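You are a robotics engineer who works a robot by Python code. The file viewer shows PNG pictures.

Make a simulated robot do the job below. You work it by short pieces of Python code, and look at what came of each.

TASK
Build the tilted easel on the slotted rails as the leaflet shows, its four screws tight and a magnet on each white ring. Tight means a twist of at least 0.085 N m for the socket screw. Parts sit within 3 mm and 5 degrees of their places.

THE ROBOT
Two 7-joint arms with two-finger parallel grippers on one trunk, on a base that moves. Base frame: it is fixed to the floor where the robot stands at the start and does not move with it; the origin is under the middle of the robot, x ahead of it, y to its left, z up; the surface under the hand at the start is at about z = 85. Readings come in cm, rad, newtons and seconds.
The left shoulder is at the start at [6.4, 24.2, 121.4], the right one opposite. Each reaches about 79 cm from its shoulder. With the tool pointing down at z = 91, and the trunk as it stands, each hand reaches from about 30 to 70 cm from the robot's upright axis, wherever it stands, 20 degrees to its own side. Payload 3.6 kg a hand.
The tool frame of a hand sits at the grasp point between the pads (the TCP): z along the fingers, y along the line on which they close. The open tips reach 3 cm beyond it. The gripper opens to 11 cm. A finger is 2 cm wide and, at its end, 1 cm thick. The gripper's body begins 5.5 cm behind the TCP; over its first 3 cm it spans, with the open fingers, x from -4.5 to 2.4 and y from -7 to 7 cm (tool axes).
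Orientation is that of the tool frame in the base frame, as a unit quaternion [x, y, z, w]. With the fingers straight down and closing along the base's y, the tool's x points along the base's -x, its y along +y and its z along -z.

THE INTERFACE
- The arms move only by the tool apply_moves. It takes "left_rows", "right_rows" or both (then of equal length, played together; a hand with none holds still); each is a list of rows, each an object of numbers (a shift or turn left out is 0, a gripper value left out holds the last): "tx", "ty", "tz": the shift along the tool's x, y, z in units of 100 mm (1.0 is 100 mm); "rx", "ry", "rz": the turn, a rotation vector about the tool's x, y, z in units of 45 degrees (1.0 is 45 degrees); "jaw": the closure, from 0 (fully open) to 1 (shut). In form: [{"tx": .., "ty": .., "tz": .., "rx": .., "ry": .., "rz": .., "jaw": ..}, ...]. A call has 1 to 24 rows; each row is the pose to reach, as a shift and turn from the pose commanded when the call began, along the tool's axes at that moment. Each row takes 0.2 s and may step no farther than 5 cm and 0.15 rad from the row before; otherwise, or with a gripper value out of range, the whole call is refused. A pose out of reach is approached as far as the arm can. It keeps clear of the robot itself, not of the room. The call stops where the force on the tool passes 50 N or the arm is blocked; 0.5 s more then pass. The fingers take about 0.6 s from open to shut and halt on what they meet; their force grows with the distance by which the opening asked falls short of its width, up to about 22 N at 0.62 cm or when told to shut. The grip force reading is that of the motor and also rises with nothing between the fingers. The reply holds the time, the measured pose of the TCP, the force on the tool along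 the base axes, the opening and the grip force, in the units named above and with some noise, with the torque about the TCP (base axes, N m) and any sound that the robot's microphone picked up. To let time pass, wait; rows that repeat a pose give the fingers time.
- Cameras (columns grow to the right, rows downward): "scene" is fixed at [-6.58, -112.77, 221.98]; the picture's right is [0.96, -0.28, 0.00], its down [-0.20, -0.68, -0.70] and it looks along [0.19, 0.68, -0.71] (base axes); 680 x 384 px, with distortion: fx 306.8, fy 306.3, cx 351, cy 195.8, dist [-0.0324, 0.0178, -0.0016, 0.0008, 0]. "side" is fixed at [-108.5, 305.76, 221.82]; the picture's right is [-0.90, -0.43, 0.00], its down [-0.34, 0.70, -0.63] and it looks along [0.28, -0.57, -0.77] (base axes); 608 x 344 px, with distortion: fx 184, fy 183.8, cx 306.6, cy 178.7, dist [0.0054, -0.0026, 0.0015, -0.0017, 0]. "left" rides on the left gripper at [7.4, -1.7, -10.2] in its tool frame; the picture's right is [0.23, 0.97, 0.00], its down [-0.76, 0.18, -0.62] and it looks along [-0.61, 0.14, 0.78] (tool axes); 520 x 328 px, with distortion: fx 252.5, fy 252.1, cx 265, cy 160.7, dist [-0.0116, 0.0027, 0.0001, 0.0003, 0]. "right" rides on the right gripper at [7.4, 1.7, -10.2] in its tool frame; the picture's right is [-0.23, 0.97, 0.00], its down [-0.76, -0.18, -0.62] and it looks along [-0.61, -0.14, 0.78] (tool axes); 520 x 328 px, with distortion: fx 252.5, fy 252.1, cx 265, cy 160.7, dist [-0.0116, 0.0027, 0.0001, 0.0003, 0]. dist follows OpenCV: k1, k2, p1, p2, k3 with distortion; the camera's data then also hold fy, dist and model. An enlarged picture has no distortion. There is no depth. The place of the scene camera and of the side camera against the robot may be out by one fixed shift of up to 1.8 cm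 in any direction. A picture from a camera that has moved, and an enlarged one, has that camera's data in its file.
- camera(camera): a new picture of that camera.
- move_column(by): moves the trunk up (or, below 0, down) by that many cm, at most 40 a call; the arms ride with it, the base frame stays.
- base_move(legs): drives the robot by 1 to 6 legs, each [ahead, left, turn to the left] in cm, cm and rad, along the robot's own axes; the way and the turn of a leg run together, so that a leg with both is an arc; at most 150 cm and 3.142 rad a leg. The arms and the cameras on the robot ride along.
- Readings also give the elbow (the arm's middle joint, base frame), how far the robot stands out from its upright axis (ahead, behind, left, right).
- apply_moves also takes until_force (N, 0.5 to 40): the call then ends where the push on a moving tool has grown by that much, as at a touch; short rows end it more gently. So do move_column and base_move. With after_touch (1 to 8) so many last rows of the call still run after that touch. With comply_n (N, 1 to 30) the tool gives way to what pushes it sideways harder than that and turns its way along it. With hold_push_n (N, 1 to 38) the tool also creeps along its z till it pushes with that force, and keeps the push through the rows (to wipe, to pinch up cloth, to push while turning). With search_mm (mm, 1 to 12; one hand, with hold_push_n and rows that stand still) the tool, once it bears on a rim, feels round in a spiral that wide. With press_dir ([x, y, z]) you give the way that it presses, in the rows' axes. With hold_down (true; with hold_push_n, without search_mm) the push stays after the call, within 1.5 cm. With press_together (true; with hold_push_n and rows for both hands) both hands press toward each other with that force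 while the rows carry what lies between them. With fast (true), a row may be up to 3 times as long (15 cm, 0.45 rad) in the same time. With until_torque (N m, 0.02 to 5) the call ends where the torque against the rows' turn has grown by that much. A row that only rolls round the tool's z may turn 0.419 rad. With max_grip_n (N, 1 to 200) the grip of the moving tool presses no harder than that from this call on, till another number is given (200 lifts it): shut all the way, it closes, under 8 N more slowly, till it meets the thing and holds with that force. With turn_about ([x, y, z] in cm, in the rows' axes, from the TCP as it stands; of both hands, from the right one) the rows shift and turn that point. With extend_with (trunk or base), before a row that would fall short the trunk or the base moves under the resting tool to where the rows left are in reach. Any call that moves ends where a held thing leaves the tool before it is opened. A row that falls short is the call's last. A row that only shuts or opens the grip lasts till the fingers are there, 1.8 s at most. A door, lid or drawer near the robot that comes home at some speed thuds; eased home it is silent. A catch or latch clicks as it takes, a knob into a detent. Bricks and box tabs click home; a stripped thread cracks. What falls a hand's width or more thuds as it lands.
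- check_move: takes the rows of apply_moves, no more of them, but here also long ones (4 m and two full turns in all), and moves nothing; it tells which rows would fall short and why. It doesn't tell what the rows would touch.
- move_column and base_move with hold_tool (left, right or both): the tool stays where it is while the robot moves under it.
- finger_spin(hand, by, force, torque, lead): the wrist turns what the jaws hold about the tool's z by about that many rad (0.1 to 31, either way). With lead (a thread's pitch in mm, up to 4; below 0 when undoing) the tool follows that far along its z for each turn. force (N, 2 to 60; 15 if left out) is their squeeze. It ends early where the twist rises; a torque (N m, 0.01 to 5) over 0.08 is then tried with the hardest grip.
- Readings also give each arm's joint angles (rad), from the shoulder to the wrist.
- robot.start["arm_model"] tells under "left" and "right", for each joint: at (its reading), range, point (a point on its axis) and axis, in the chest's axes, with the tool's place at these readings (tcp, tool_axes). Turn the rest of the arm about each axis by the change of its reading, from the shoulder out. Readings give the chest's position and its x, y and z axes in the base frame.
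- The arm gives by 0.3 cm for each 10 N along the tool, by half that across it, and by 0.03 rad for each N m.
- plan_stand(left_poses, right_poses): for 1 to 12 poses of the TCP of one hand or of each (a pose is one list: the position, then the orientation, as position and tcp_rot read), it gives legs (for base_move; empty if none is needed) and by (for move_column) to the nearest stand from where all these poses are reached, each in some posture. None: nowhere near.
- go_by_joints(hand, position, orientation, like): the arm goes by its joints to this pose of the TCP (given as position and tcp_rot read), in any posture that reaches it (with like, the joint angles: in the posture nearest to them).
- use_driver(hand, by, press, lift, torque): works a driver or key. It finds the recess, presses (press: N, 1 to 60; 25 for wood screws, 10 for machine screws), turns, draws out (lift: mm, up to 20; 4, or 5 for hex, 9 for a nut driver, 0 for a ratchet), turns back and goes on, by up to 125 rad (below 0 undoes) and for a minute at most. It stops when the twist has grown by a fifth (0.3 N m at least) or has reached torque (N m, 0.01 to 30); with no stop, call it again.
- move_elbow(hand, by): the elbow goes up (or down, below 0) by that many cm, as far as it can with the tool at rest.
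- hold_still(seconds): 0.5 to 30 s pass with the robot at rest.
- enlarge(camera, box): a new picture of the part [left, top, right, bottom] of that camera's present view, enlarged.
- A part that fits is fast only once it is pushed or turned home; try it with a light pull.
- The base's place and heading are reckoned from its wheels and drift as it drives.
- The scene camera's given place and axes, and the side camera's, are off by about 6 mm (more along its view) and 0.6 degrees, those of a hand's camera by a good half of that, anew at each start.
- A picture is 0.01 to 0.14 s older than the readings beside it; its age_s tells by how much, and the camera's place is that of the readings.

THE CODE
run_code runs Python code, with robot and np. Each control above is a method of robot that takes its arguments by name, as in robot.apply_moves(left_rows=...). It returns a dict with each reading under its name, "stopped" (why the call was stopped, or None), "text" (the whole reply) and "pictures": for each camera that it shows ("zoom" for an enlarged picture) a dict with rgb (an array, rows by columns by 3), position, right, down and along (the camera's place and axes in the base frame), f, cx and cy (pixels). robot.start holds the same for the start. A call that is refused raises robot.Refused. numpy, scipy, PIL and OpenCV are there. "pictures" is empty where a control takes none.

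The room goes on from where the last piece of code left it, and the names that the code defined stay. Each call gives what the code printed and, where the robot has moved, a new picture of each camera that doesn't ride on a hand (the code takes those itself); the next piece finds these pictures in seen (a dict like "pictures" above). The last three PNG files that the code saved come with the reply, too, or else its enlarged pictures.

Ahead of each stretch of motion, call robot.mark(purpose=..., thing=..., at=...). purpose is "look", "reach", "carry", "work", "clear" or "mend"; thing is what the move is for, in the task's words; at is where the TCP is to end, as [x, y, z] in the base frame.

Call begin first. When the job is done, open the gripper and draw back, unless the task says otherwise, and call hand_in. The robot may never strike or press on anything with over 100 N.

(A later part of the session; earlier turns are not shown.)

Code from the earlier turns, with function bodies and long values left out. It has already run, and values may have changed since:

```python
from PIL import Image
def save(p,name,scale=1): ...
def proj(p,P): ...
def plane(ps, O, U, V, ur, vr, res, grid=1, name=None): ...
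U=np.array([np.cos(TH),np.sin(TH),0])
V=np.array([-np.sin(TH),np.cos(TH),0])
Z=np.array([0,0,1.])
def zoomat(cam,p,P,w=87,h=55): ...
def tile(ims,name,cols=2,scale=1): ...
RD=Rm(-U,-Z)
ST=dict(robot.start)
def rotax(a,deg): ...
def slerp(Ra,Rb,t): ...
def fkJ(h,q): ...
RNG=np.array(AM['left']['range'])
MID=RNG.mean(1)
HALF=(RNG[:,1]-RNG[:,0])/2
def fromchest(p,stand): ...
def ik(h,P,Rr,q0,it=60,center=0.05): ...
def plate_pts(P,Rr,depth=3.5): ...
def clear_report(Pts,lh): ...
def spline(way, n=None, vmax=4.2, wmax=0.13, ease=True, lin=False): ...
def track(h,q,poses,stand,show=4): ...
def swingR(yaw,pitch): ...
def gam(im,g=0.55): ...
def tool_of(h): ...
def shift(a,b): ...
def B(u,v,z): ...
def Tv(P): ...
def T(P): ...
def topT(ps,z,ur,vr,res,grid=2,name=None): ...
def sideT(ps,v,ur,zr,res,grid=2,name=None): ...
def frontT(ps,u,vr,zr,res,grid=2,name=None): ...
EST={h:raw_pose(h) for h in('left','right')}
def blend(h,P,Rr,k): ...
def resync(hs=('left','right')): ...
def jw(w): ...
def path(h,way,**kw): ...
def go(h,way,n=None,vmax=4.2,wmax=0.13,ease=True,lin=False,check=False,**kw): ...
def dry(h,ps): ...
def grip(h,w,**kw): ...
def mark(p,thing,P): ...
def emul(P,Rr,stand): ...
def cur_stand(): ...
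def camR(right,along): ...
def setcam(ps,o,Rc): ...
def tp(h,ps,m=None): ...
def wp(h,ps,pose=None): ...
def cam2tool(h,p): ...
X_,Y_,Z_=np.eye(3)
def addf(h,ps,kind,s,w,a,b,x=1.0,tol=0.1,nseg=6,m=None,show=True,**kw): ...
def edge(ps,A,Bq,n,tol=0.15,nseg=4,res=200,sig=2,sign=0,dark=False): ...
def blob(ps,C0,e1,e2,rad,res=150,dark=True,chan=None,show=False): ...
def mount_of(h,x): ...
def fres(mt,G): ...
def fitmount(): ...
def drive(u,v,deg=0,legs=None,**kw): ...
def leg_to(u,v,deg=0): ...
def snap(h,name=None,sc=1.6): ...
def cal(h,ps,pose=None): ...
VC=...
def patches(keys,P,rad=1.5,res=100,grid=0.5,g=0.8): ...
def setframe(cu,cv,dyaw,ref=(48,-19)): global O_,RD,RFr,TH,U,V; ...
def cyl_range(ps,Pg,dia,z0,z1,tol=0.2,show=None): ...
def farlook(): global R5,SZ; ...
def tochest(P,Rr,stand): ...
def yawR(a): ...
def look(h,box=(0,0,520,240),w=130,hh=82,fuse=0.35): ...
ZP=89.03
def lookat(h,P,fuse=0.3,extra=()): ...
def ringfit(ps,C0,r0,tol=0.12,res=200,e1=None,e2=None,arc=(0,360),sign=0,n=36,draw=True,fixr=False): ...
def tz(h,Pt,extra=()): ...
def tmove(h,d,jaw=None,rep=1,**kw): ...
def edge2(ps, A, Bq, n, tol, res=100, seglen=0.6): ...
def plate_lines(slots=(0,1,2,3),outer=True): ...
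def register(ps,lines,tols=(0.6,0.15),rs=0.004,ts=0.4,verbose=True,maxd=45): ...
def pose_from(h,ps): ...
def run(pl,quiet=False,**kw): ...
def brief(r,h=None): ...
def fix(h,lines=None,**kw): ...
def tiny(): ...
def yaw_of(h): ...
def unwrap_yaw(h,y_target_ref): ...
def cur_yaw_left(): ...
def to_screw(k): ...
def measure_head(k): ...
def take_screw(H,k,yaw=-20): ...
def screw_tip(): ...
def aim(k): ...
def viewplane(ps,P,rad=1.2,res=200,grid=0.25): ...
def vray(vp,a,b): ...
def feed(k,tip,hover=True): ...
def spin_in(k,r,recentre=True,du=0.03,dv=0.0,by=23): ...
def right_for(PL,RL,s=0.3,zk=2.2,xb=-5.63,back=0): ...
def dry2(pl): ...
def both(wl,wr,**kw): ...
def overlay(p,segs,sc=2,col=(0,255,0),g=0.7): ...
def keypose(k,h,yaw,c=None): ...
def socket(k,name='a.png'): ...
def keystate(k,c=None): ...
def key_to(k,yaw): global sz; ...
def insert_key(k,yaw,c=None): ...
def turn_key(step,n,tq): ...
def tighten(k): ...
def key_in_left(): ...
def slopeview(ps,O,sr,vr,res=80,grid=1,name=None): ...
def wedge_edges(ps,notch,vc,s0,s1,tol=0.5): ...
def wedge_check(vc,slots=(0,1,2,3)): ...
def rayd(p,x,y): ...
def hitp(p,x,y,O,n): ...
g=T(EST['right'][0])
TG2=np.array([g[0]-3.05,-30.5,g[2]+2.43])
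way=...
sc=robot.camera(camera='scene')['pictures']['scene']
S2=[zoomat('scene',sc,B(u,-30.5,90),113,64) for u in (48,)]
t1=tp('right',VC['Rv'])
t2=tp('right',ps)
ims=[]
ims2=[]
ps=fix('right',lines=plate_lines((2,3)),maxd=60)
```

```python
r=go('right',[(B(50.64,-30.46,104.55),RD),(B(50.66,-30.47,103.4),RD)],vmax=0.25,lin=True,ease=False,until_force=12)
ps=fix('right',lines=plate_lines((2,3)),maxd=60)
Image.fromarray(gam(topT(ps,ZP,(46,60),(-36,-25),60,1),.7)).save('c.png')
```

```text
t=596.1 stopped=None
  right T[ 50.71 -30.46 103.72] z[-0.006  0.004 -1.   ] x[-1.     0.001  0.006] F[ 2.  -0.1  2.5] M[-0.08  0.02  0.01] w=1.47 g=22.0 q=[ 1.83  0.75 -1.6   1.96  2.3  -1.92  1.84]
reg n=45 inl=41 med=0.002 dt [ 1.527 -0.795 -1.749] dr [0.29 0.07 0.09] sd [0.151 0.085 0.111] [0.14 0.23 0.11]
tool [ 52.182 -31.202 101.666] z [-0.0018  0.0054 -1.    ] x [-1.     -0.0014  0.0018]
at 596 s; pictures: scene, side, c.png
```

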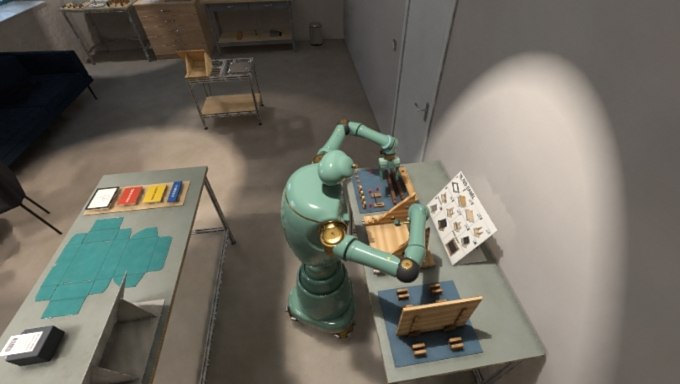

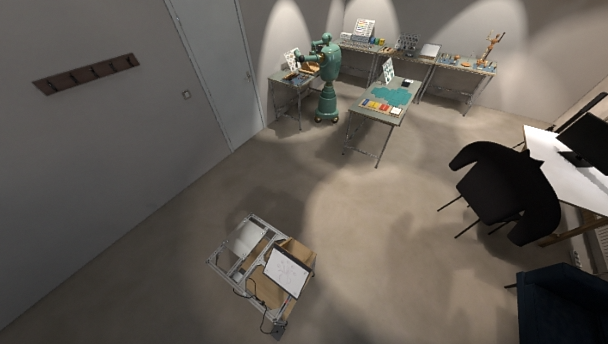

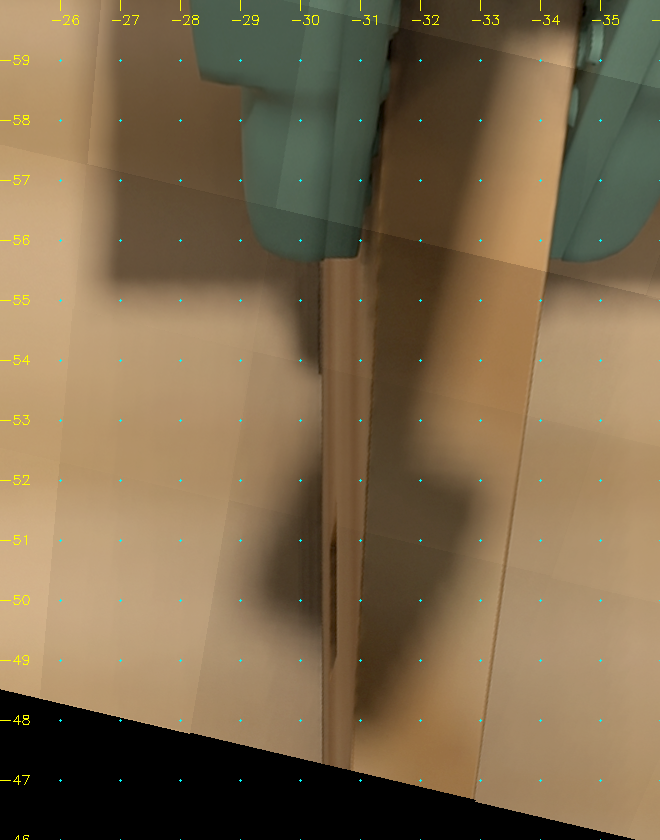

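```python
resync(['right'])
def camof(h,P,Rr):
    p=dict(f=252.5,fy=252.1,cx=265.,cy=160.7,dist=np.array([-0.0116,0.0027,0.0001,0.0003,0]),rgb=np.zeros((328,520,3),np.uint8))
    p=dict(robot.start['pictures']['scene'],**p)
    return wp(h,[p],(P,Rr))[0]
RB=rotax(U,-25)@yawR(-90);print(Tv(RB.T))
keys={'A1':(48,-4,93.5),'A2':(48,-29.75,93.5),'B1':(55,-4,101),'B2':(55,-29.75,101),'pl':(48,-19,89)}
stand=(6.5,-4,0,0)
qr=np.array(ST['right_joint angles']);ql=np.array(ST['left_joint angles'])
for yaw,tilt,Pt in [(0,30,(44,-15,107)),(-10,30,(44,-15,107)),(0,25,(44,-15,108)),(0,35,(45,-14,107)),(0,20,(43,-15,108))]:
    Rw_=rotax(Z,yaw)@rotax(V,-tilt)@RD
    c=camof('right',B(*Pt),Rw_)
    q,e=ik('right',*tochest(B(*Pt),Rw_,stand),qr,80,0.05)
    print(yaw,tilt,'z',Tv(Rw_[:,2]).round(2),'cam',T(c['position']).round(1),{k:proj(c,B(*v)).round(0).tolist() for k,v in keys.items()},q.round(2),round(e,4),'margin',np.min(HALF-np.abs(q-MID)).round(2))
print(RNG)
for Pt in [(55.5,37,88.5),(61,39.5,88.5),(61,39.5,95),(48,23,94.7),(48,-4.4,94.7),(55,23,102.2),(55,-4.4,102.2),(35.6,22.2,92),(48,-5,98),(55,-5,109)]:
    q,e=ik('left',*tochest(B(*Pt),RB,stand),ql,80,0.05);print(Pt,q.round(2),round(e,4),'margin',np.min(HALF-np.abs(q-MID)).round(2),'elbow',T(fromchest(fkJ('left',q)[2][3],stand)).round(0))
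RBr=rotax(U,25)@yawR(90)
for Pt in [(35.6,8.7,92),(35.6,13.2,92),(48,-33,98),(55,-33,109)]:
    q,e=ik('right',*tochest(B(*Pt),RBr,stand),qr,80,0.05);print(Pt,q.round(2),round(e,4),'margin',np.min(HALF-np.abs(q-MID)).round(2),'elbow',T(fromchest(fkJ('right',q)[2][3],stand)).round(0))
tiny()
```

```text
[[-0.          0.90630779 -0.42261826]
 [ 1.          0.         -0.        ]
 [ 0.         -0.42261826 -0.90630779]]
0 30 z [ 0.5  -0.   -0.87] cam [ 32.7 -13.3 112.3] {'A1': [394.0, -13.0], 'A2': [105.0, 64.0], 'B1': [399.0, 114.0], 'B2': [147.0, 163.0], 'pl': [212.0, -1.0]} [ 2.04  0.59 -1.81  2.48  1.77 -1.78  2.48] 0.0 margin 0.04
-10 30 z [ 0.49 -0.09 -0.87] cam [ 33.2 -11.4 112.3] {'A1': [409.0, -42.0], 'A2': [132.0, 78.0], 'B1': [427.0, 97.0], 'B2': [177.0, 167.0], 'pl': [222.0, 3.0]} [ 2.17  0.49 -1.92  2.44  1.83 -1.73  2.67] 0.0 margin 0.07
0 25 z [ 0.42  0.   -0.91] cam [ 33.2 -13.3 114.2] {'A1': [388.0, -3.0], 'A2': [116.0, 68.0], 'B1': [397.0, 117.0], 'B2': [150.0, 165.0], 'pl': [218.0, 11.0]} [ 2.09  0.6  -1.8   2.42  1.89 -1.72  2.37] 0.0 margin 0.09
0 35 z [ 0.57  0.   -0.82] cam [ 33.3 -12.3 111.3] {'A1': [387.0, -41.0], 'A2': [76.0, 47.0], 'B1': [389.0, 99.0], 'B2': [129.0, 152.0], 'pl': [189.0, -27.0]} [ 2.02  0.54 -1.82  2.47  1.69 -1.84  2.56] 0.0 margin 0.04
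0 20 z [ 0.34  0.   -0.94] cam [ 32.8 -13.3 115.2] {'A1': [384.0, 24.0], 'A2': [130.0, 87.0], 'B1': [397.0, 135.0], 'B2': [157.0, 179.0], 'pl': [227.0, 36.0]} [ 2.11  0.61 -1.8   2.4   1.98 -1.69  2.31] 0.0 margin 0.11
[[-1.15192  2.96706]
 [-0.40143  2.56563]
 [-2.56563  2.56563]
 [ 0.03491  2.51327]
 [-2.86234  2.86234]
 [-2.86234  2.86234]
 [-3.00197  3.00197]]
(55.5, 37, 88.5) [ 0.99  1.06 -1.03  1.28  2.21 -1.61 -1.02] 0.0 margin 0.65 elbow [ 27.  47. 111.]
(61, 39.5, 88.5) [ 1.06  0.8  -0.79  0.82  2.1  -1.88 -1.12] 0.0 margin 0.77 elbow [ 33.  41. 109.]
(61, 39.5, 95) [ 1.18  0.9  -0.9   0.96  2.26 -1.97 -0.96] 0.0 margin 0.61 elbow [ 32.  43. 113.]
(48, 23, 94.7) [ 1.24  1.21 -1.34  1.98  2.07 -1.37 -0.51] 0.0 margin 0.53 elbow [ 25.  49. 116.]
(48, -4.4, 94.7) [ 1.35  0.46 -1.48  1.88  1.73 -1.38  0.22] 0.0 margin 0.63 elbow [ 41.  32. 112.]
(55, 23, 102.2) [ 1.42  1.05 -1.27  1.73  2.3  -1.66 -0.44] 0.0 margin 0.57 elbow [ 30.  46. 118.]
(55, -4.4, 102.2) [ 1.49  0.38 -1.36  1.63  1.99 -1.55  0.09] 0.0 margin 0.78 elbow [ 42.  29. 116.]
(35.6, 22.2, 92) [ 1.04  1.47 -1.41  2.39  1.76 -1.11 -0.43] 0.0 margin 0.12 elbow [ 18.  51. 118.]
(48, -5, 98) [ 1.44  0.44 -1.48  1.9   1.81 -1.41  0.26] 0.0 margin 0.61 elbow [ 41.  31. 114.]
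(55, -5, 109) [ 1.61  0.35 -1.32  1.61  2.15 -1.66  0.17] 0.0 margin 0.72 elbow [ 43.  29. 120.]
(35.6, 8.7, 92) [ 1.16  0.09 -1.54  1.96  1.43 -1.58  0.71] 0.0 margin 0.49 elbow [ 40. -28. 106.]
(35.6, 13.2, 92) [ 1.16 -0.05 -1.54  1.8   1.42 -1.57  0.7 ] 0.0 margin 0.35 elbow [ 40. -23. 106.]
(48, -33, 98) [ 1.13  1.26 -1.12  1.97  2.19 -1.53 -0.5 ] 0.0 margin 0.54 elbow [ 24. -57. 116.]
(55, -33, 109) [ 1.53  1.08 -1.2   1.68  2.48 -1.89 -0.34] 0.0 margin 0.38 elbow [ 30. -54. 120.]
at 596 s; pictures: none, as the robot has not moved
```

```python
def tst(h,Pt,Rr,stand,q0):
    q,e=ik(h,*tochest(B(*Pt),Rr,stand),q0,80,0.05);print(h,Pt,q.round(2),'e',round(e,4),'margin',np.min(HALF-np.abs(q-MID)).round(2),'elbow',T(fromchest(fkJ(h,q)[2][3],stand)).round(0));return q
stand=(6,-7,-12,0)
for yaw,tilt,Pt in [(0,30,(42,-17,105)),(0,35,(42,-17,104)),(5,30,(42,-17,105)),(10,30,(42,-17,105)),(0,28,(41,-16,105))]:
    Rw_=rotax(Z,yaw)@rotax(V,-tilt)@RD
    c=camof('right',B(*Pt),Rw_)
    print(yaw,tilt,'cam',T(c['position']).round(1),{k:proj(c,B(*v)).round(0).tolist() for k,v in keys.items()});tst('right',Pt,Rw_,stand,qr)
for Pt in [(55.5,37,88.5),(61,39.5,88.5),(61,39.5,95),(48,23,94.7),(48,-4.4,94.7),(55,-4.4,102.2),(35.6,22.2,92),(35.6,17.7,92),(48,-5,98),(55,-5,109)]: tst('left',Pt,RB,stand,ql)
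for Pt in [(35.6,8.7,92),(35.6,13.2,92),(48,-33,98),(55,-33,109)]: tst('right',Pt,RBr,stand,qr)
tst('left',(66.4,23.4,89),yawR(-90),stand,ql);tst('left',(35.4,-19,94),yawR(-90),stand,ql)
print({k:v for k,v in ST.items() if 'stand' in k or 'out' in k})
L=VC['Rv']
Image.fromarray(gam(topT(VC['L3'],88.4,(50,72),(4,44),28,2),.7)).save('a.png')
```

```text
0 30 cam [ 30.7 -15.3 110.3] {'A1': [421.0, 20.0], 'A2': [137.0, 89.0], 'B1': [421.0, 139.0], 'B2': [173.0, 183.0], 'pl': [240.0, 27.0]}
right (42, -17, 105) [ 1.93  0.33 -1.77  2.33  1.68 -1.75  2.39] e 0.0 margin 0.18 elbow [ 35. -45. 128.]
0 35 cam [ 30.3 -15.3 108.3] {'A1': [427.0, 15.0], 'A2': [129.0, 88.0], 'B1': [422.0, 136.0], 'B2': [172.0, 181.0], 'pl': [236.0, 19.0]}
right (42, -17, 104) [ 1.85  0.32 -1.77  2.37  1.57 -1.87  2.49] e 0.0 margin 0.14 elbow [ 35. -45. 126.]
5 30 cam [ 30.6 -16.3 110.3] {'A1': [409.0, 33.0], 'A2': [124.0, 83.0], 'B1': [405.0, 145.0], 'B2': [158.0, 181.0], 'pl': [234.0, 27.0]}
right (42, -17, 105) [ 1.87  0.37 -1.72  2.34  1.65 -1.76  2.28] e 0.0 margin 0.17 elbow [ 35. -46. 126.]
10 30 cam [ 30.6 -17.3 110.3] {'A1': [398.0, 44.0], 'A2': [111.0, 76.0], 'B1': [389.0, 151.0], 'B2': [143.0, 180.0], 'pl': [229.0, 26.0]}
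right (42, -17, 105) [ 1.82  0.41 -1.68  2.36  1.62 -1.75  2.16] e 0.0 margin 0.16 elbow [ 34. -47. 125.]
0 28 cam [ 29.9 -14.3 110.7] {'A1': [404.0, 39.0], 'A2': [137.0, 102.0], 'B1': [408.0, 150.0], 'B2': [171.0, 191.0], 'pl': [235.0, 44.0]}
right (41, -16, 105) [ 1.97  0.29 -1.78  2.32  1.72 -1.71  2.41] e 0.0 margin 0.19 elbow [ 35. -44. 129.]
left (55.5, 37, 88.5) [ 0.9   1.44 -1.19  1.34  2.44 -1.36 -1.29] e 0.0 margin 0.43 elbow [ 29.  44. 117.]
left (61, 39.5, 88.5) [ 0.79  1.16 -0.69  0.93  2.28 -1.77 -1.23] e 0.0 margin 0.58 elbow [ 34.  41. 112.]
left (61, 39.5, 95) [ 1.    1.29 -0.92  1.05  2.44 -1.82 -1.12] e 0.0 margin 0.43 elbow [ 33.  42. 116.]
left (48, 23, 94.7) [ 1.19  1.63 -1.42  2.08  2.14 -1.18 -0.74] e 0.0 margin 0.44 elbow [ 25.  46. 121.]
left (48, -4.4, 94.7) [ 1.31  0.84 -1.46  2.13  1.68 -1.32  0.28] e 0.0 margin 0.38 elbow [ 43.  32. 113.]
left (55, -4.4, 102.2) [ 1.5   0.79 -1.39  1.91  2.   -1.46  0.14] e 0.0 margin 0.61 elbow [ 45.  31. 117.]
left (35.6, 22.2, 92) [ 0.95  1.89 -1.53  2.43  1.81 -0.79 -0.78] e 0.0 margin 0.08 elbow [ 19.  47. 126.]
left (35.6, 17.7, 92) [ 0.91  1.76 -1.46  2.51  1.6  -0.83 -0.45] e 0.0018 margin 0.0 elbow [ 22.  47. 124.]
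left (48, -5, 98) [ 1.41  0.83 -1.47  2.15  1.77 -1.36  0.33] e 0.0 margin 0.36 elbow [ 44.  32. 115.]
left (55, -5, 109) [ 1.65  0.77 -1.36  1.89  2.17 -1.58  0.22] e 0.0 margin 0.63 elbow [ 45.  30. 121.]
right (35.6, 8.7, 92) [ 1.13 -0.2  -1.55  1.67  1.48 -1.57  0.5 ] e 0.0 margin 0.2 elbow [ 34. -28. 106.]
right (35.6, 13.2, 92) [ 1.11 -0.35 -1.54  1.49  1.45 -1.55  0.46] e 0.0 margin 0.05 elbow [ 33. -23. 106.]
right (48, -33, 98) [ 1.26  0.83 -1.19  1.79  2.15 -1.68 -0.39] e 0.0 margin 0.71 elbow [ 24. -57. 113.]
right (55, -33, 109) [ 1.56  0.64 -1.21  1.45  2.43 -1.95 -0.33] e 0.0 margin 0.44 elbow [ 30. -53. 119.]
left (66.4, 23.4, 89) [ 1.26  0.96 -1.33  1.29  1.87 -1.67 -0.54] e 0.0 margin 0.99 elbow [ 41.  35. 114.]
left (35.4, -19, 94) [ 1.55  0.03 -1.73  1.89  1.93 -1.76  1.07] e 0.0 margin 0.43 elbow [ 47.   7. 117.]
{'stands out': [49.9, 29.8, 58.7, 49.6], "right joints allow a turn about the tool's z of": [1.745, -5.411], "left joints allow a turn about the tool's z of": [2.793, -3.665]}
at 596 s; pictures: a.png
```

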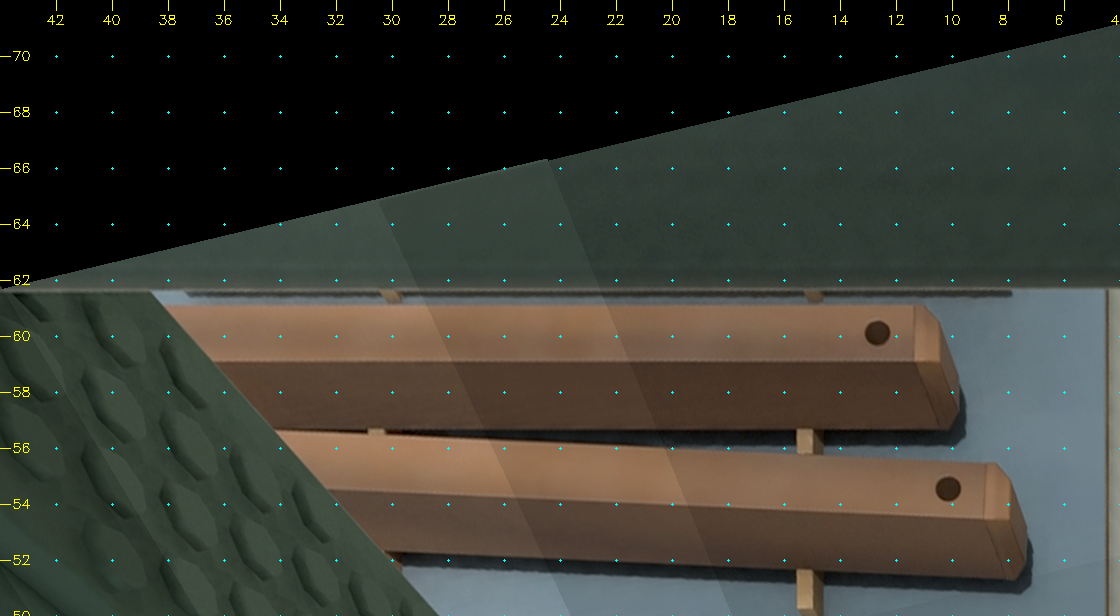

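```python
stand=(5.5,-5.5,-6,0)
RW=rotax(V,-30)@RD;PW=(42.5,-17,105)
tst('right',PW,RW,stand,qr)
for Pt in [(61,39.5,88.5),(61,39.5,94),(35.6,22.2,92),(35.6,17.7,92)]: tst('left',Pt,RB,stand,ql)
for Pt in [(35.6,13.2,92)]: tst('right',Pt,RBr,stand,qr)
RB1=rotax(Z,-2)@RB
Pr,Rr_=emul(B(*PW),RW,stand);Pl,Rl_=emul(B(55.5,37.5,93.5),RB1,stand);print(T(Pr),T(Pl))
P0=T(EST['right'][0])
mark('clear','second side',B(49.5,-30,108))
r=run({'right':[(EST['right'][0],EST['right'][1],jw(3.6))]},quiet=True)
wr=[(B(50.2,P0[1],106.2),RD,jw(3.6)),(B(48.3,P0[1]+0.5,108.3),slerp(RD,Rr_,0.2)),(Pr,Rr_,jw(7))]
wl=[(Pl,Rl_,jw(3.8))]
pl=both(wl,wr)
print(dry2(pl))
```

```text
right (42.5, -17, 105) [ 1.92  0.5  -1.78  2.41  1.68 -1.8   2.42] e 0.0 margin 0.1 elbow [ 36. -45. 127.]
left (61, 39.5, 88.5) [ 0.97  0.94 -0.72  0.83  2.15 -1.87 -1.16] e 0.0 margin 0.71 elbow [ 33.  40. 110.]
left (61, 39.5, 94) [ 1.08  1.04 -0.84  0.96  2.29 -1.93 -1.03] e 0.0 margin 0.58 elbow [ 33.  42. 113.]
left (35.6, 22.2, 92) [ 0.99  1.67 -1.43  2.4   1.79 -0.97 -0.58] e 0.0 margin 0.11 elbow [ 18.  49. 122.]
left (35.6, 17.7, 92) [ 1.    1.53 -1.42  2.46  1.64 -1.03 -0.31] e 0.0 margin 0.05 elbow [ 21.  49. 119.]
right (35.6, 13.2, 92) [ 1.15 -0.2  -1.53  1.63  1.45 -1.55  0.56] e 0.0 margin 0.2 elbow [ 36. -24. 106.]
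[ 44.06662944 -20.16188313 105.        ] [51.01451789 35.43467113 93.5       ]
every row is in reach
at 597 s; pictures: scene, side
```

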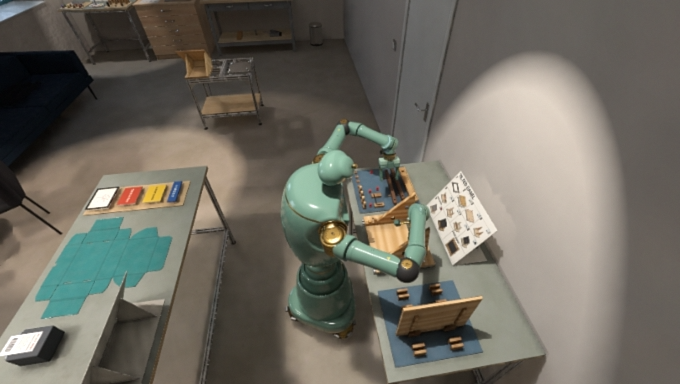

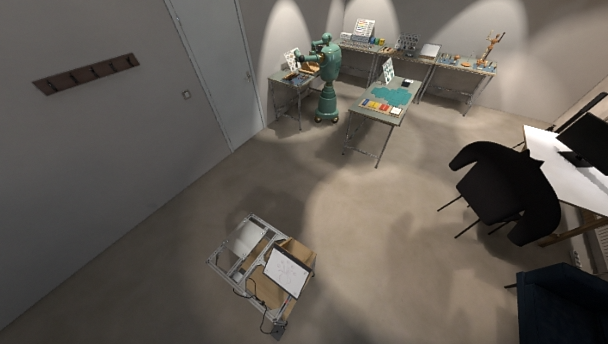

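```python
mark('reach','first bar',B(55.5,37.5,93.5))
r=run(pl)
r=drive(*stand[:3])
Rq=look('right',(0,0,520,230),fuse=0.3);VC['Rq']=Rq
pr=snap('right','a.png');plf=snap('left','b.png')
```

```text
t=599.5 stopped=None
  left T[50.9  35.71 93.59] z[ 0.034 -0.42  -0.907] x[-0.068  0.904 -0.421] F[-0.1 -0.  -0.6] M[0.01 0.03 0.03] w=3.74 g=0.0 q=[ 1.77  1.36 -1.92  1.38  2.54 -1.52 -1.18]
  right T[ 43.88 -20.17 104.82] z[ 0.499  0.056 -0.865] x[-0.859 -0.1   -0.502] F[ 0.8 -0.   0.2] M[-0.02 -0.01  0.  ] w=6.97 g=0.1 q=[ 1.92  0.47 -1.67  2.42  1.8  -1.91  2.47]
t=601.0 stopped=None
  left T[55.4  38.1  93.42] z[-0.01  -0.42  -0.907] x[ 0.031  0.907 -0.42 ] F[-0.3 -0.4 -0.1] M[-0.03  0.02 -0.03] w=3.74 g=0.0 q=[ 1.77  1.36 -1.92  1.38  2.54 -1.52 -1.18]
  right T[ 42.48 -16.53 104.83] z[ 0.503  0.003 -0.864] x[-0.864 -0.009 -0.503] F[0.  0.7 0.2] M[-0.    0.01  0.  ] w=6.97 g=0.0 q=[ 1.92  0.47 -1.67  2.42  1.8  -1.91  2.47]
stand [ 5.79 -5.78 -6.18 -2.13]
at 601 s; pictures: scene, side, a.png, b.png
```

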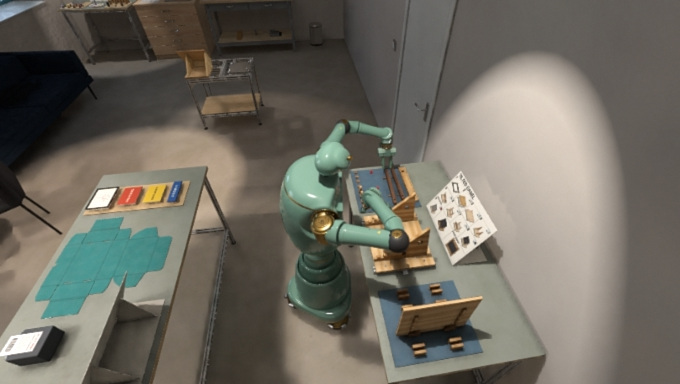

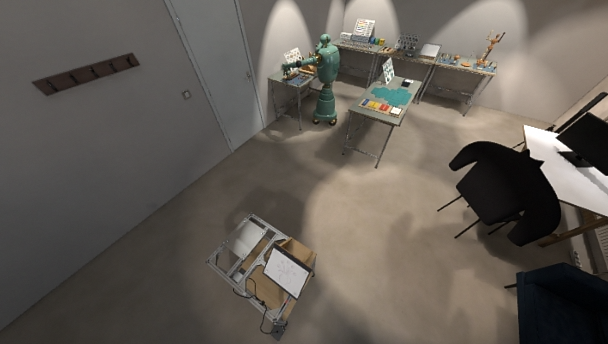

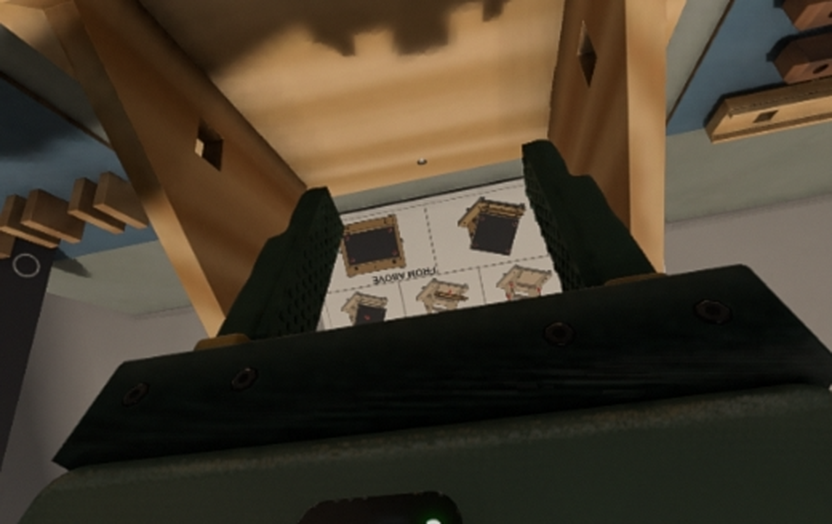

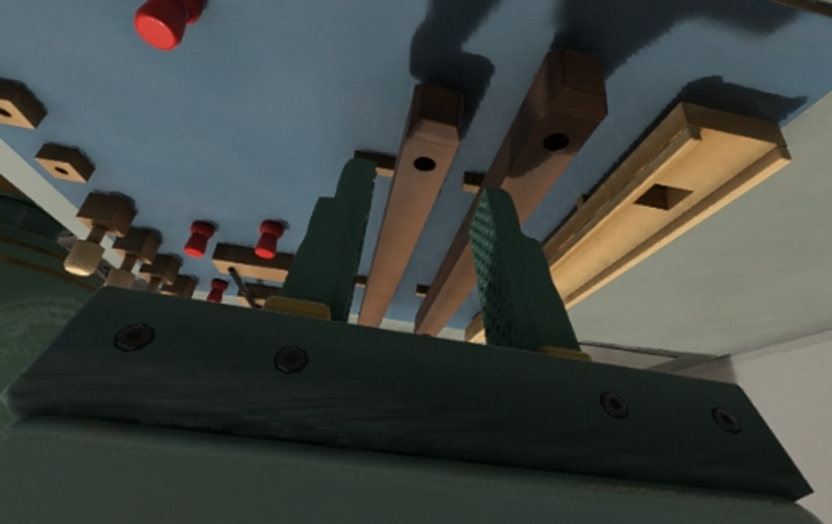

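```python
def side_lines(which=(0,1)):
    Ls=[]
    for k,(vc,s) in enumerate([(-7.5,-1),(-30.5,1)]):
        if k not in which: continue
        vi=vc+s*0.75;vo=vc-s*0.75
        for u in np.arange(44,60,4): Ls.append((B(u,vi,ZP),B(u+3.5,vi,ZP),V))
        for u in np.arange(41,56,4):
            Ls.append((B(u,vi,u+52.95),B(u+3.5,vi,u+3.5+52.95),V));Ls.append((B(u,vo,u+52.95),B(u+3.5,vo,u+3.5+52.95),V))
    return Ls
segs=[[a,b] for a,b,n in side_lines()+plate_lines(())]
for vc in(-8.25,-29.75):
    for (cu,cz) in[(48.05,93.53),(55.05,101.03)]:
        segs.append([B(cu+a*1.05,vc,cz+b*1.275) for a,b in[(-1,-1),(1,-1),(1,1),(-1,1),(-1,-1)]])
Image.fromarray(overlay(wp('right',[pr])[0],segs,2.2)).save('a.png')
Lb=look('left',(0,0,520,215),fuse=0.3);VC['Lb']=Lb
Image.fromarray(gam(topT(Lb,88.4,(50,72),(24,43),48,1),.7)).save('b.png')
```

```text
at 601 s; pictures: a.png, b.png
```

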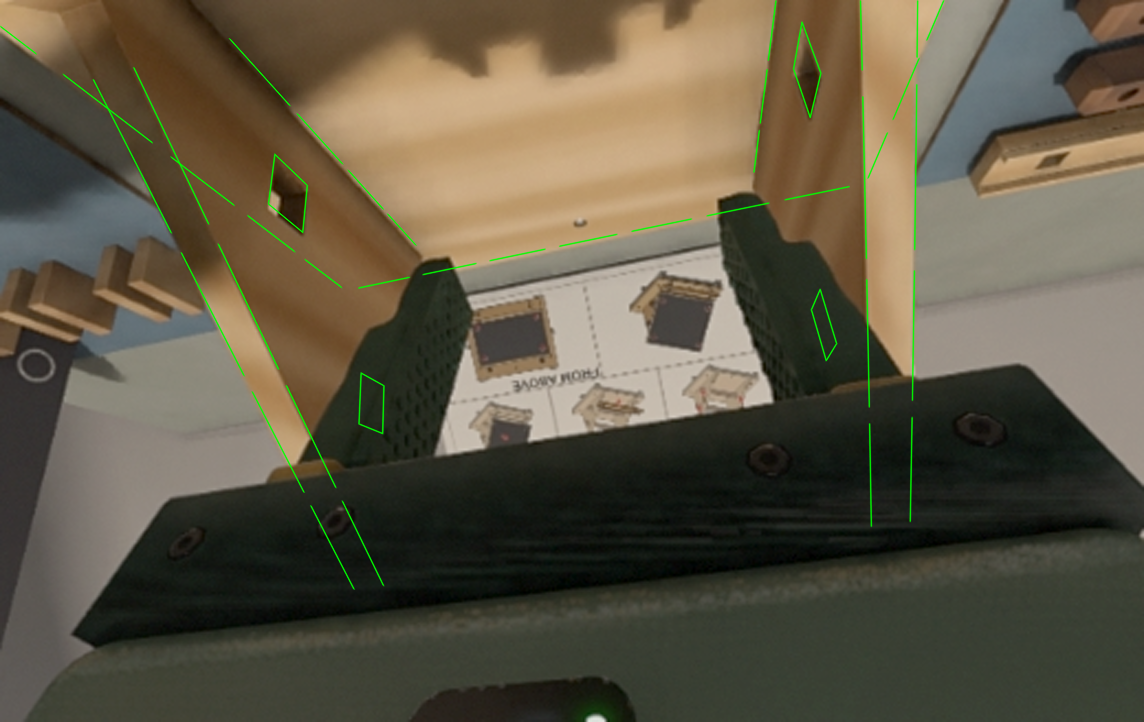

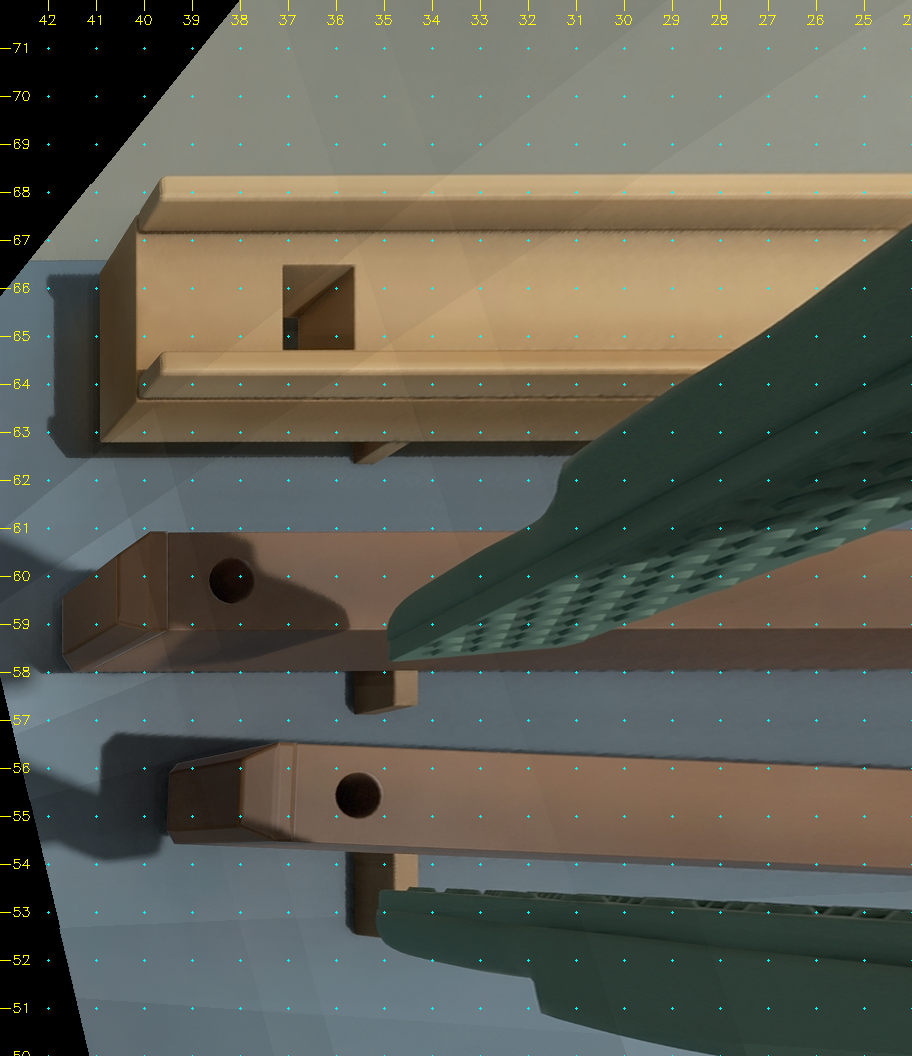

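```python
Rq=register(Rq,side_lines()+[l for l in plate_lines(()) if abs(T(l[0])[0]-63)<.1],tols=(0.4,0.12),maxd=60);VC['Rq']=Rq
sc=robot.camera(camera='scene')['pictures']['scene']
S3=[zoomat('scene',sc,B(u,v,88.4),113,64) for u,v in [(55,24)]]
a=gam(topT(S3,88.4,(48,72),(2,46),24,2),.7)
b=gam(topT(VC['Lv'],88.4,(50,72),(4,20),40,1),.7)
c=gam(topT(Rq,88.4,(50,72),(4,20),40,1),.7)
Image.fromarray(a).save('a.png');tile([b,c],'b.png')
pg,_=viewplane(Lb,B(35.6,22.2,89),3.5,100,0.5);Image.fromarray(pg).save('c.png')
print(T(Lb[0]['position']),T(Rq[0]['position']))
```

```text
reg n=111 inl=98 med=0.009 dt [-0.134  0.006 -0.188] dr [0.02 0.09 0.02] sd [0.031 0.026 0.031] [0.04 0.06 0.06]
[54.14155637 48.66258483 99.35988837] [ 31.00107081 -15.17374629 109.86570021]
at 601 s; pictures: a.png, b.png, c.png
```

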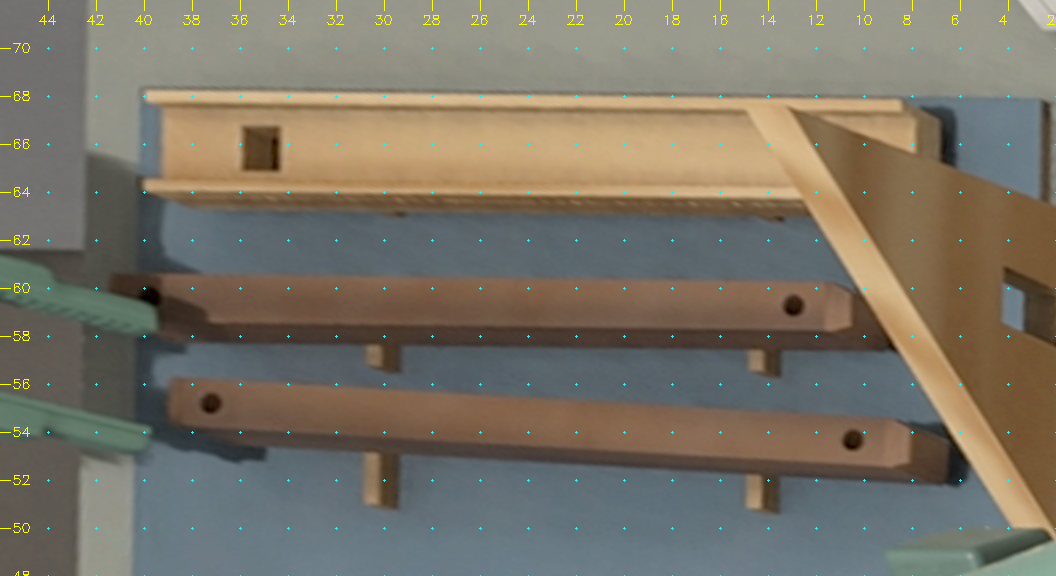

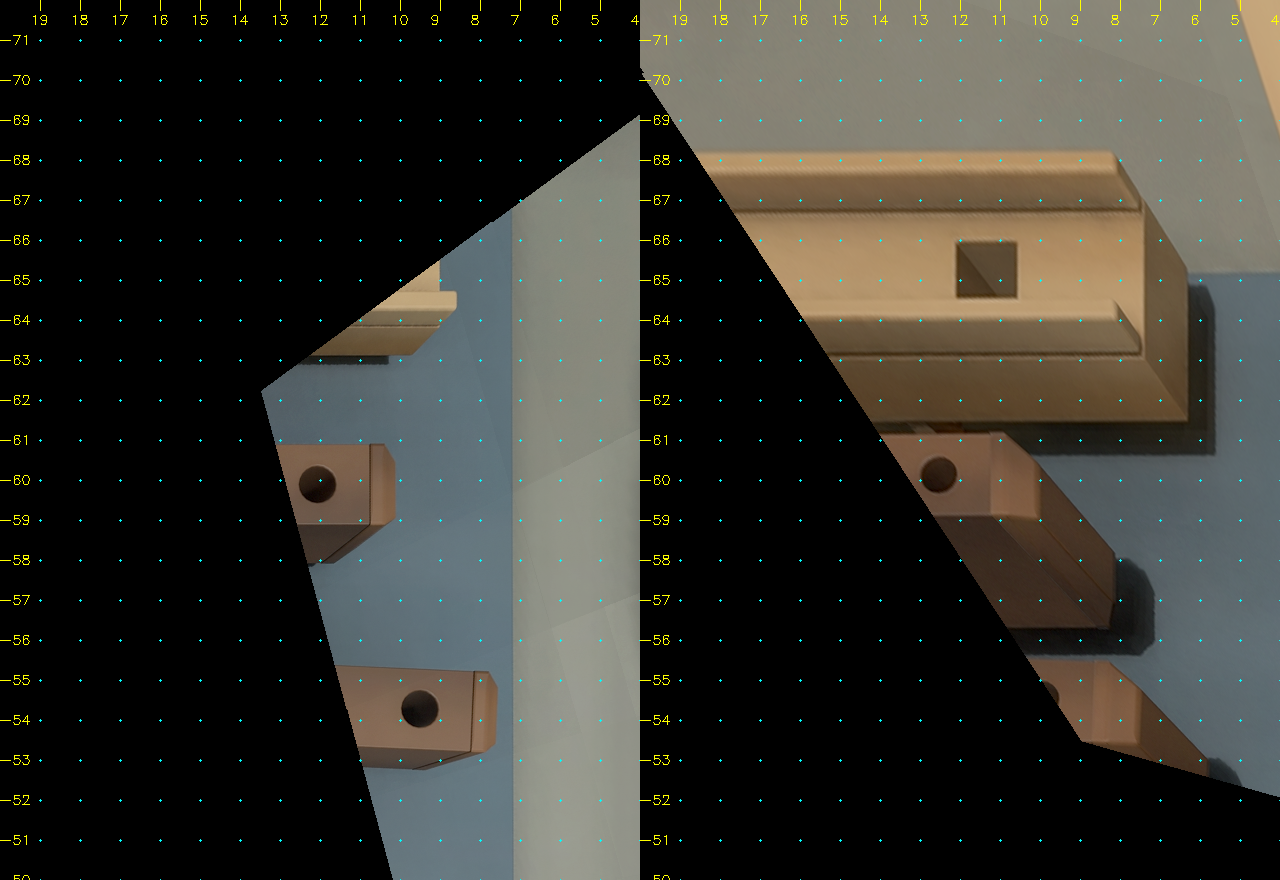

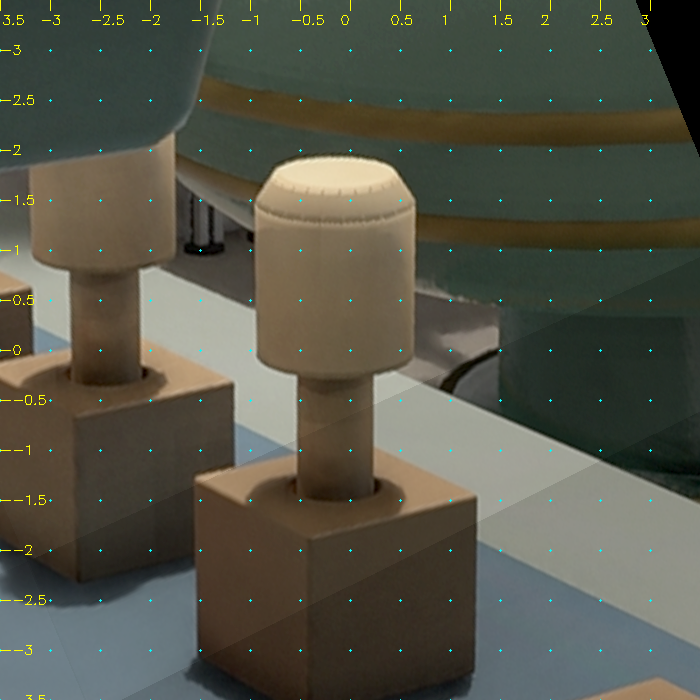

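```python
EST['right']=pose_from('right',Rq)
RB1=rotax(Z,-2.45)@RB
G=(55.44,37.0,88.87)
mark('reach','first bar',B(*G))
r=go('left',[(B(55.44,37.15,90.5),RB1,jw(3.3)),(B(*G),RB1,jw(3.0))],vmax=1.6,until_force=8)
g0=look('left',(130,0,390,215),87,55,fuse=0.3)
Image.fromarray(gam(topT(g0,88.67,(52,59),(27,41),70,1),.7)).save('b.png')
print(T(EST['left'][0]))
snap('left','a.png')
```

```text
t=603.7 stopped=None
  left T[55.4  37.16 88.95] z[-0.019 -0.422 -0.906] x[ 0.04   0.906 -0.422] F[-0.4  0.7 -0.6] M[ 0.03  0.02 -0.01] w=2.98 g=0.0 q=[ 1.65  1.31 -1.92  1.34  2.52 -1.38 -1.29]
[55.4043339  37.06410265 88.85830105]
at 604 s; pictures: scene, side, b.png, a.png
```

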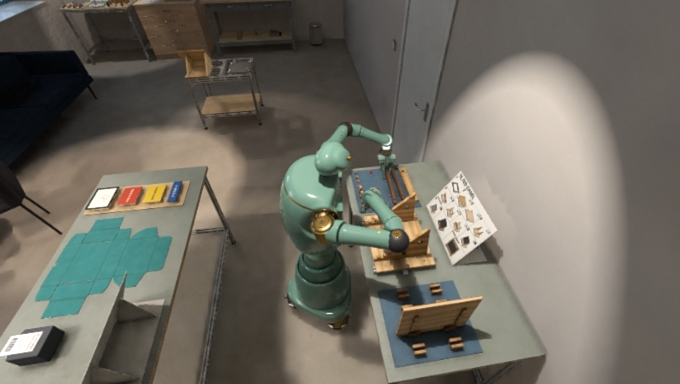

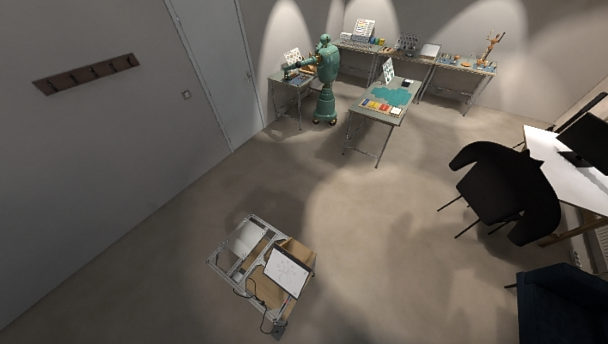

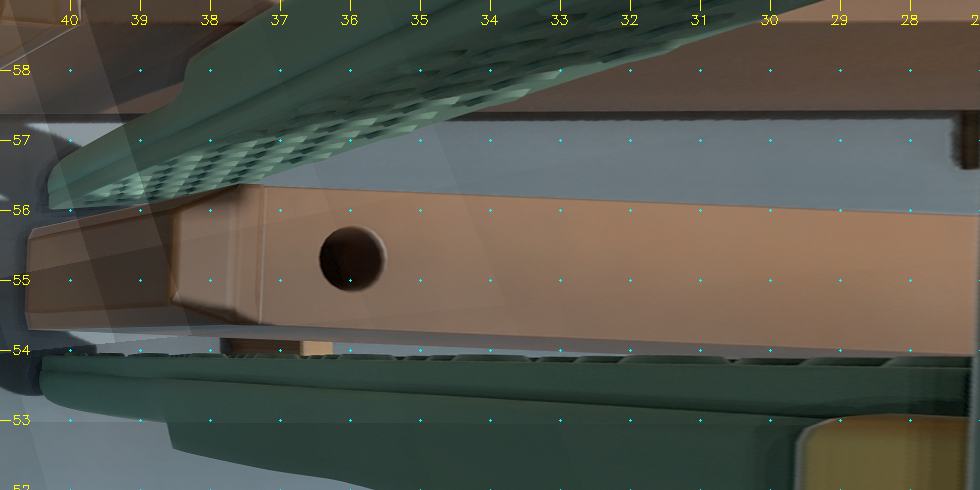

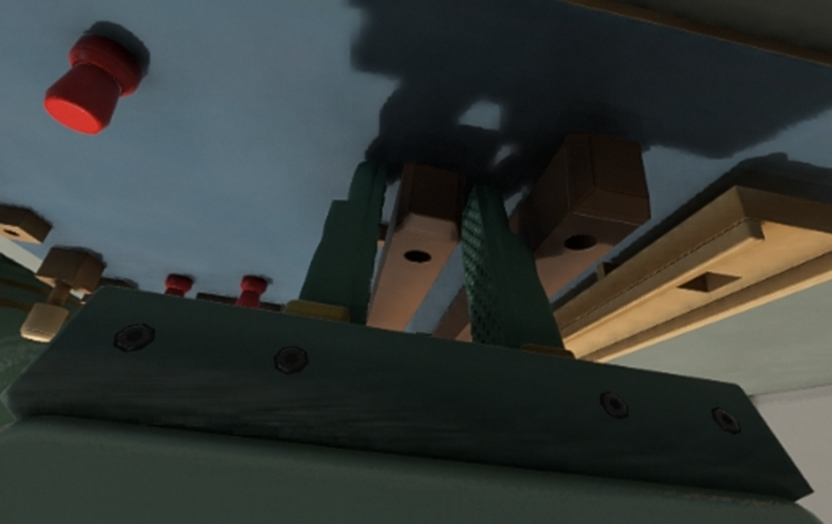

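```python
def bar_inhand(ps,Pb,Rb,show=None):
    # Pb: top centre at near hole, Rb columns: along bar (towards tip), across, up
    a,c,n=Rb.T
    h,d=ringfit(ps,Pb,0.45,tol=0.25,e1=a,e2=c,sign=0,draw=False)
    out=[]
    for s in(-1,1):
        pts,ds=edge(ps,Pb+s*c+a*0.8,Pb+s*c+a*7.5,c,0.25,5,res=150);out.append(ds)
    print('hole',(Rb.T@(h-Pb)).round(3),'d %.3f'%d,'edges',out[0].round(3),out[1].round(3))
    if show: Image.fromarray(gam(plane(ps,Pb,a,c,(-5,9),(-3,3),70,1),.7)).save(show)
    return h,out
Pg=EST['left']
r=run({'left':[(Pg[0],Pg[1],1.0)]})
g1=look('left',(170,60,350,215),87,55,fuse=0.2)
Pg=EST['left'];Qb=rotax(Z,-2.45);Rb=np.stack([Qb@-V,Qb@U,Z],1);Pb=B(55.33,35.97,88.67)
Pb_t=Pg[1].T@(Pb-Pg[0]);Rb_t=Pg[1].T@Rb
h,o=bar_inhand(tp('left',g1),Pb_t,Rb_t,'a.png');print(Pb_t,T(Pg[0]))
mark('carry','first bar',B(48.05,-4.7,94.95))
r=go('left',[(Pg[0]+Z*3,Pg[1])],vmax=1.5)
g2=look('left',(170,60,350,215),87,55,fuse=0.2)
h,o=bar_inhand(tp('left',g2),Pb_t,Rb_t,'b.png')
```

```text
t=604.3 stopped=None
  left T[55.43 37.2  88.97] z[-0.019 -0.422 -0.906] x[ 0.04   0.906 -0.422] F[-1.1  0.4  0.3] M[ 0.03 -0.02 -0.03] w=1.96 g=21.9 q=[ 1.65  1.3  -1.92  1.34  2.52 -1.38 -1.29]
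  left_mean force: [0.03, 0.21, 0.02]
hole [ 0.056  0.055 -0.   ] d 0.929 edges [-0.162 -0.089 -0.016  0.056  0.117] [0.048 0.045 0.042 0.02  0.035]
[-0.93041328 -0.02424411  0.63575898] [55.40186226 37.07993464 88.85255693]
t=605.4 stopped=None
  left T[55.31 37.22 91.89] z[-0.019 -0.419 -0.908] x[ 0.04   0.907 -0.42 ] F[ 0.9 -0.7 -1.6] M[ 0.13 -0.05  0.  ] w=1.97 g=22.0 q=[ 1.71  1.34 -1.9   1.38  2.52 -1.47 -1.2 ]
hole [0.056 0.055 0.   ] d 0.928 edges [-0.179 -0.11  -0.038  0.033  0.094] [0.049 0.046 0.041 0.041 0.036]
at 605 s; pictures: scene, side, a.png, b.png
```

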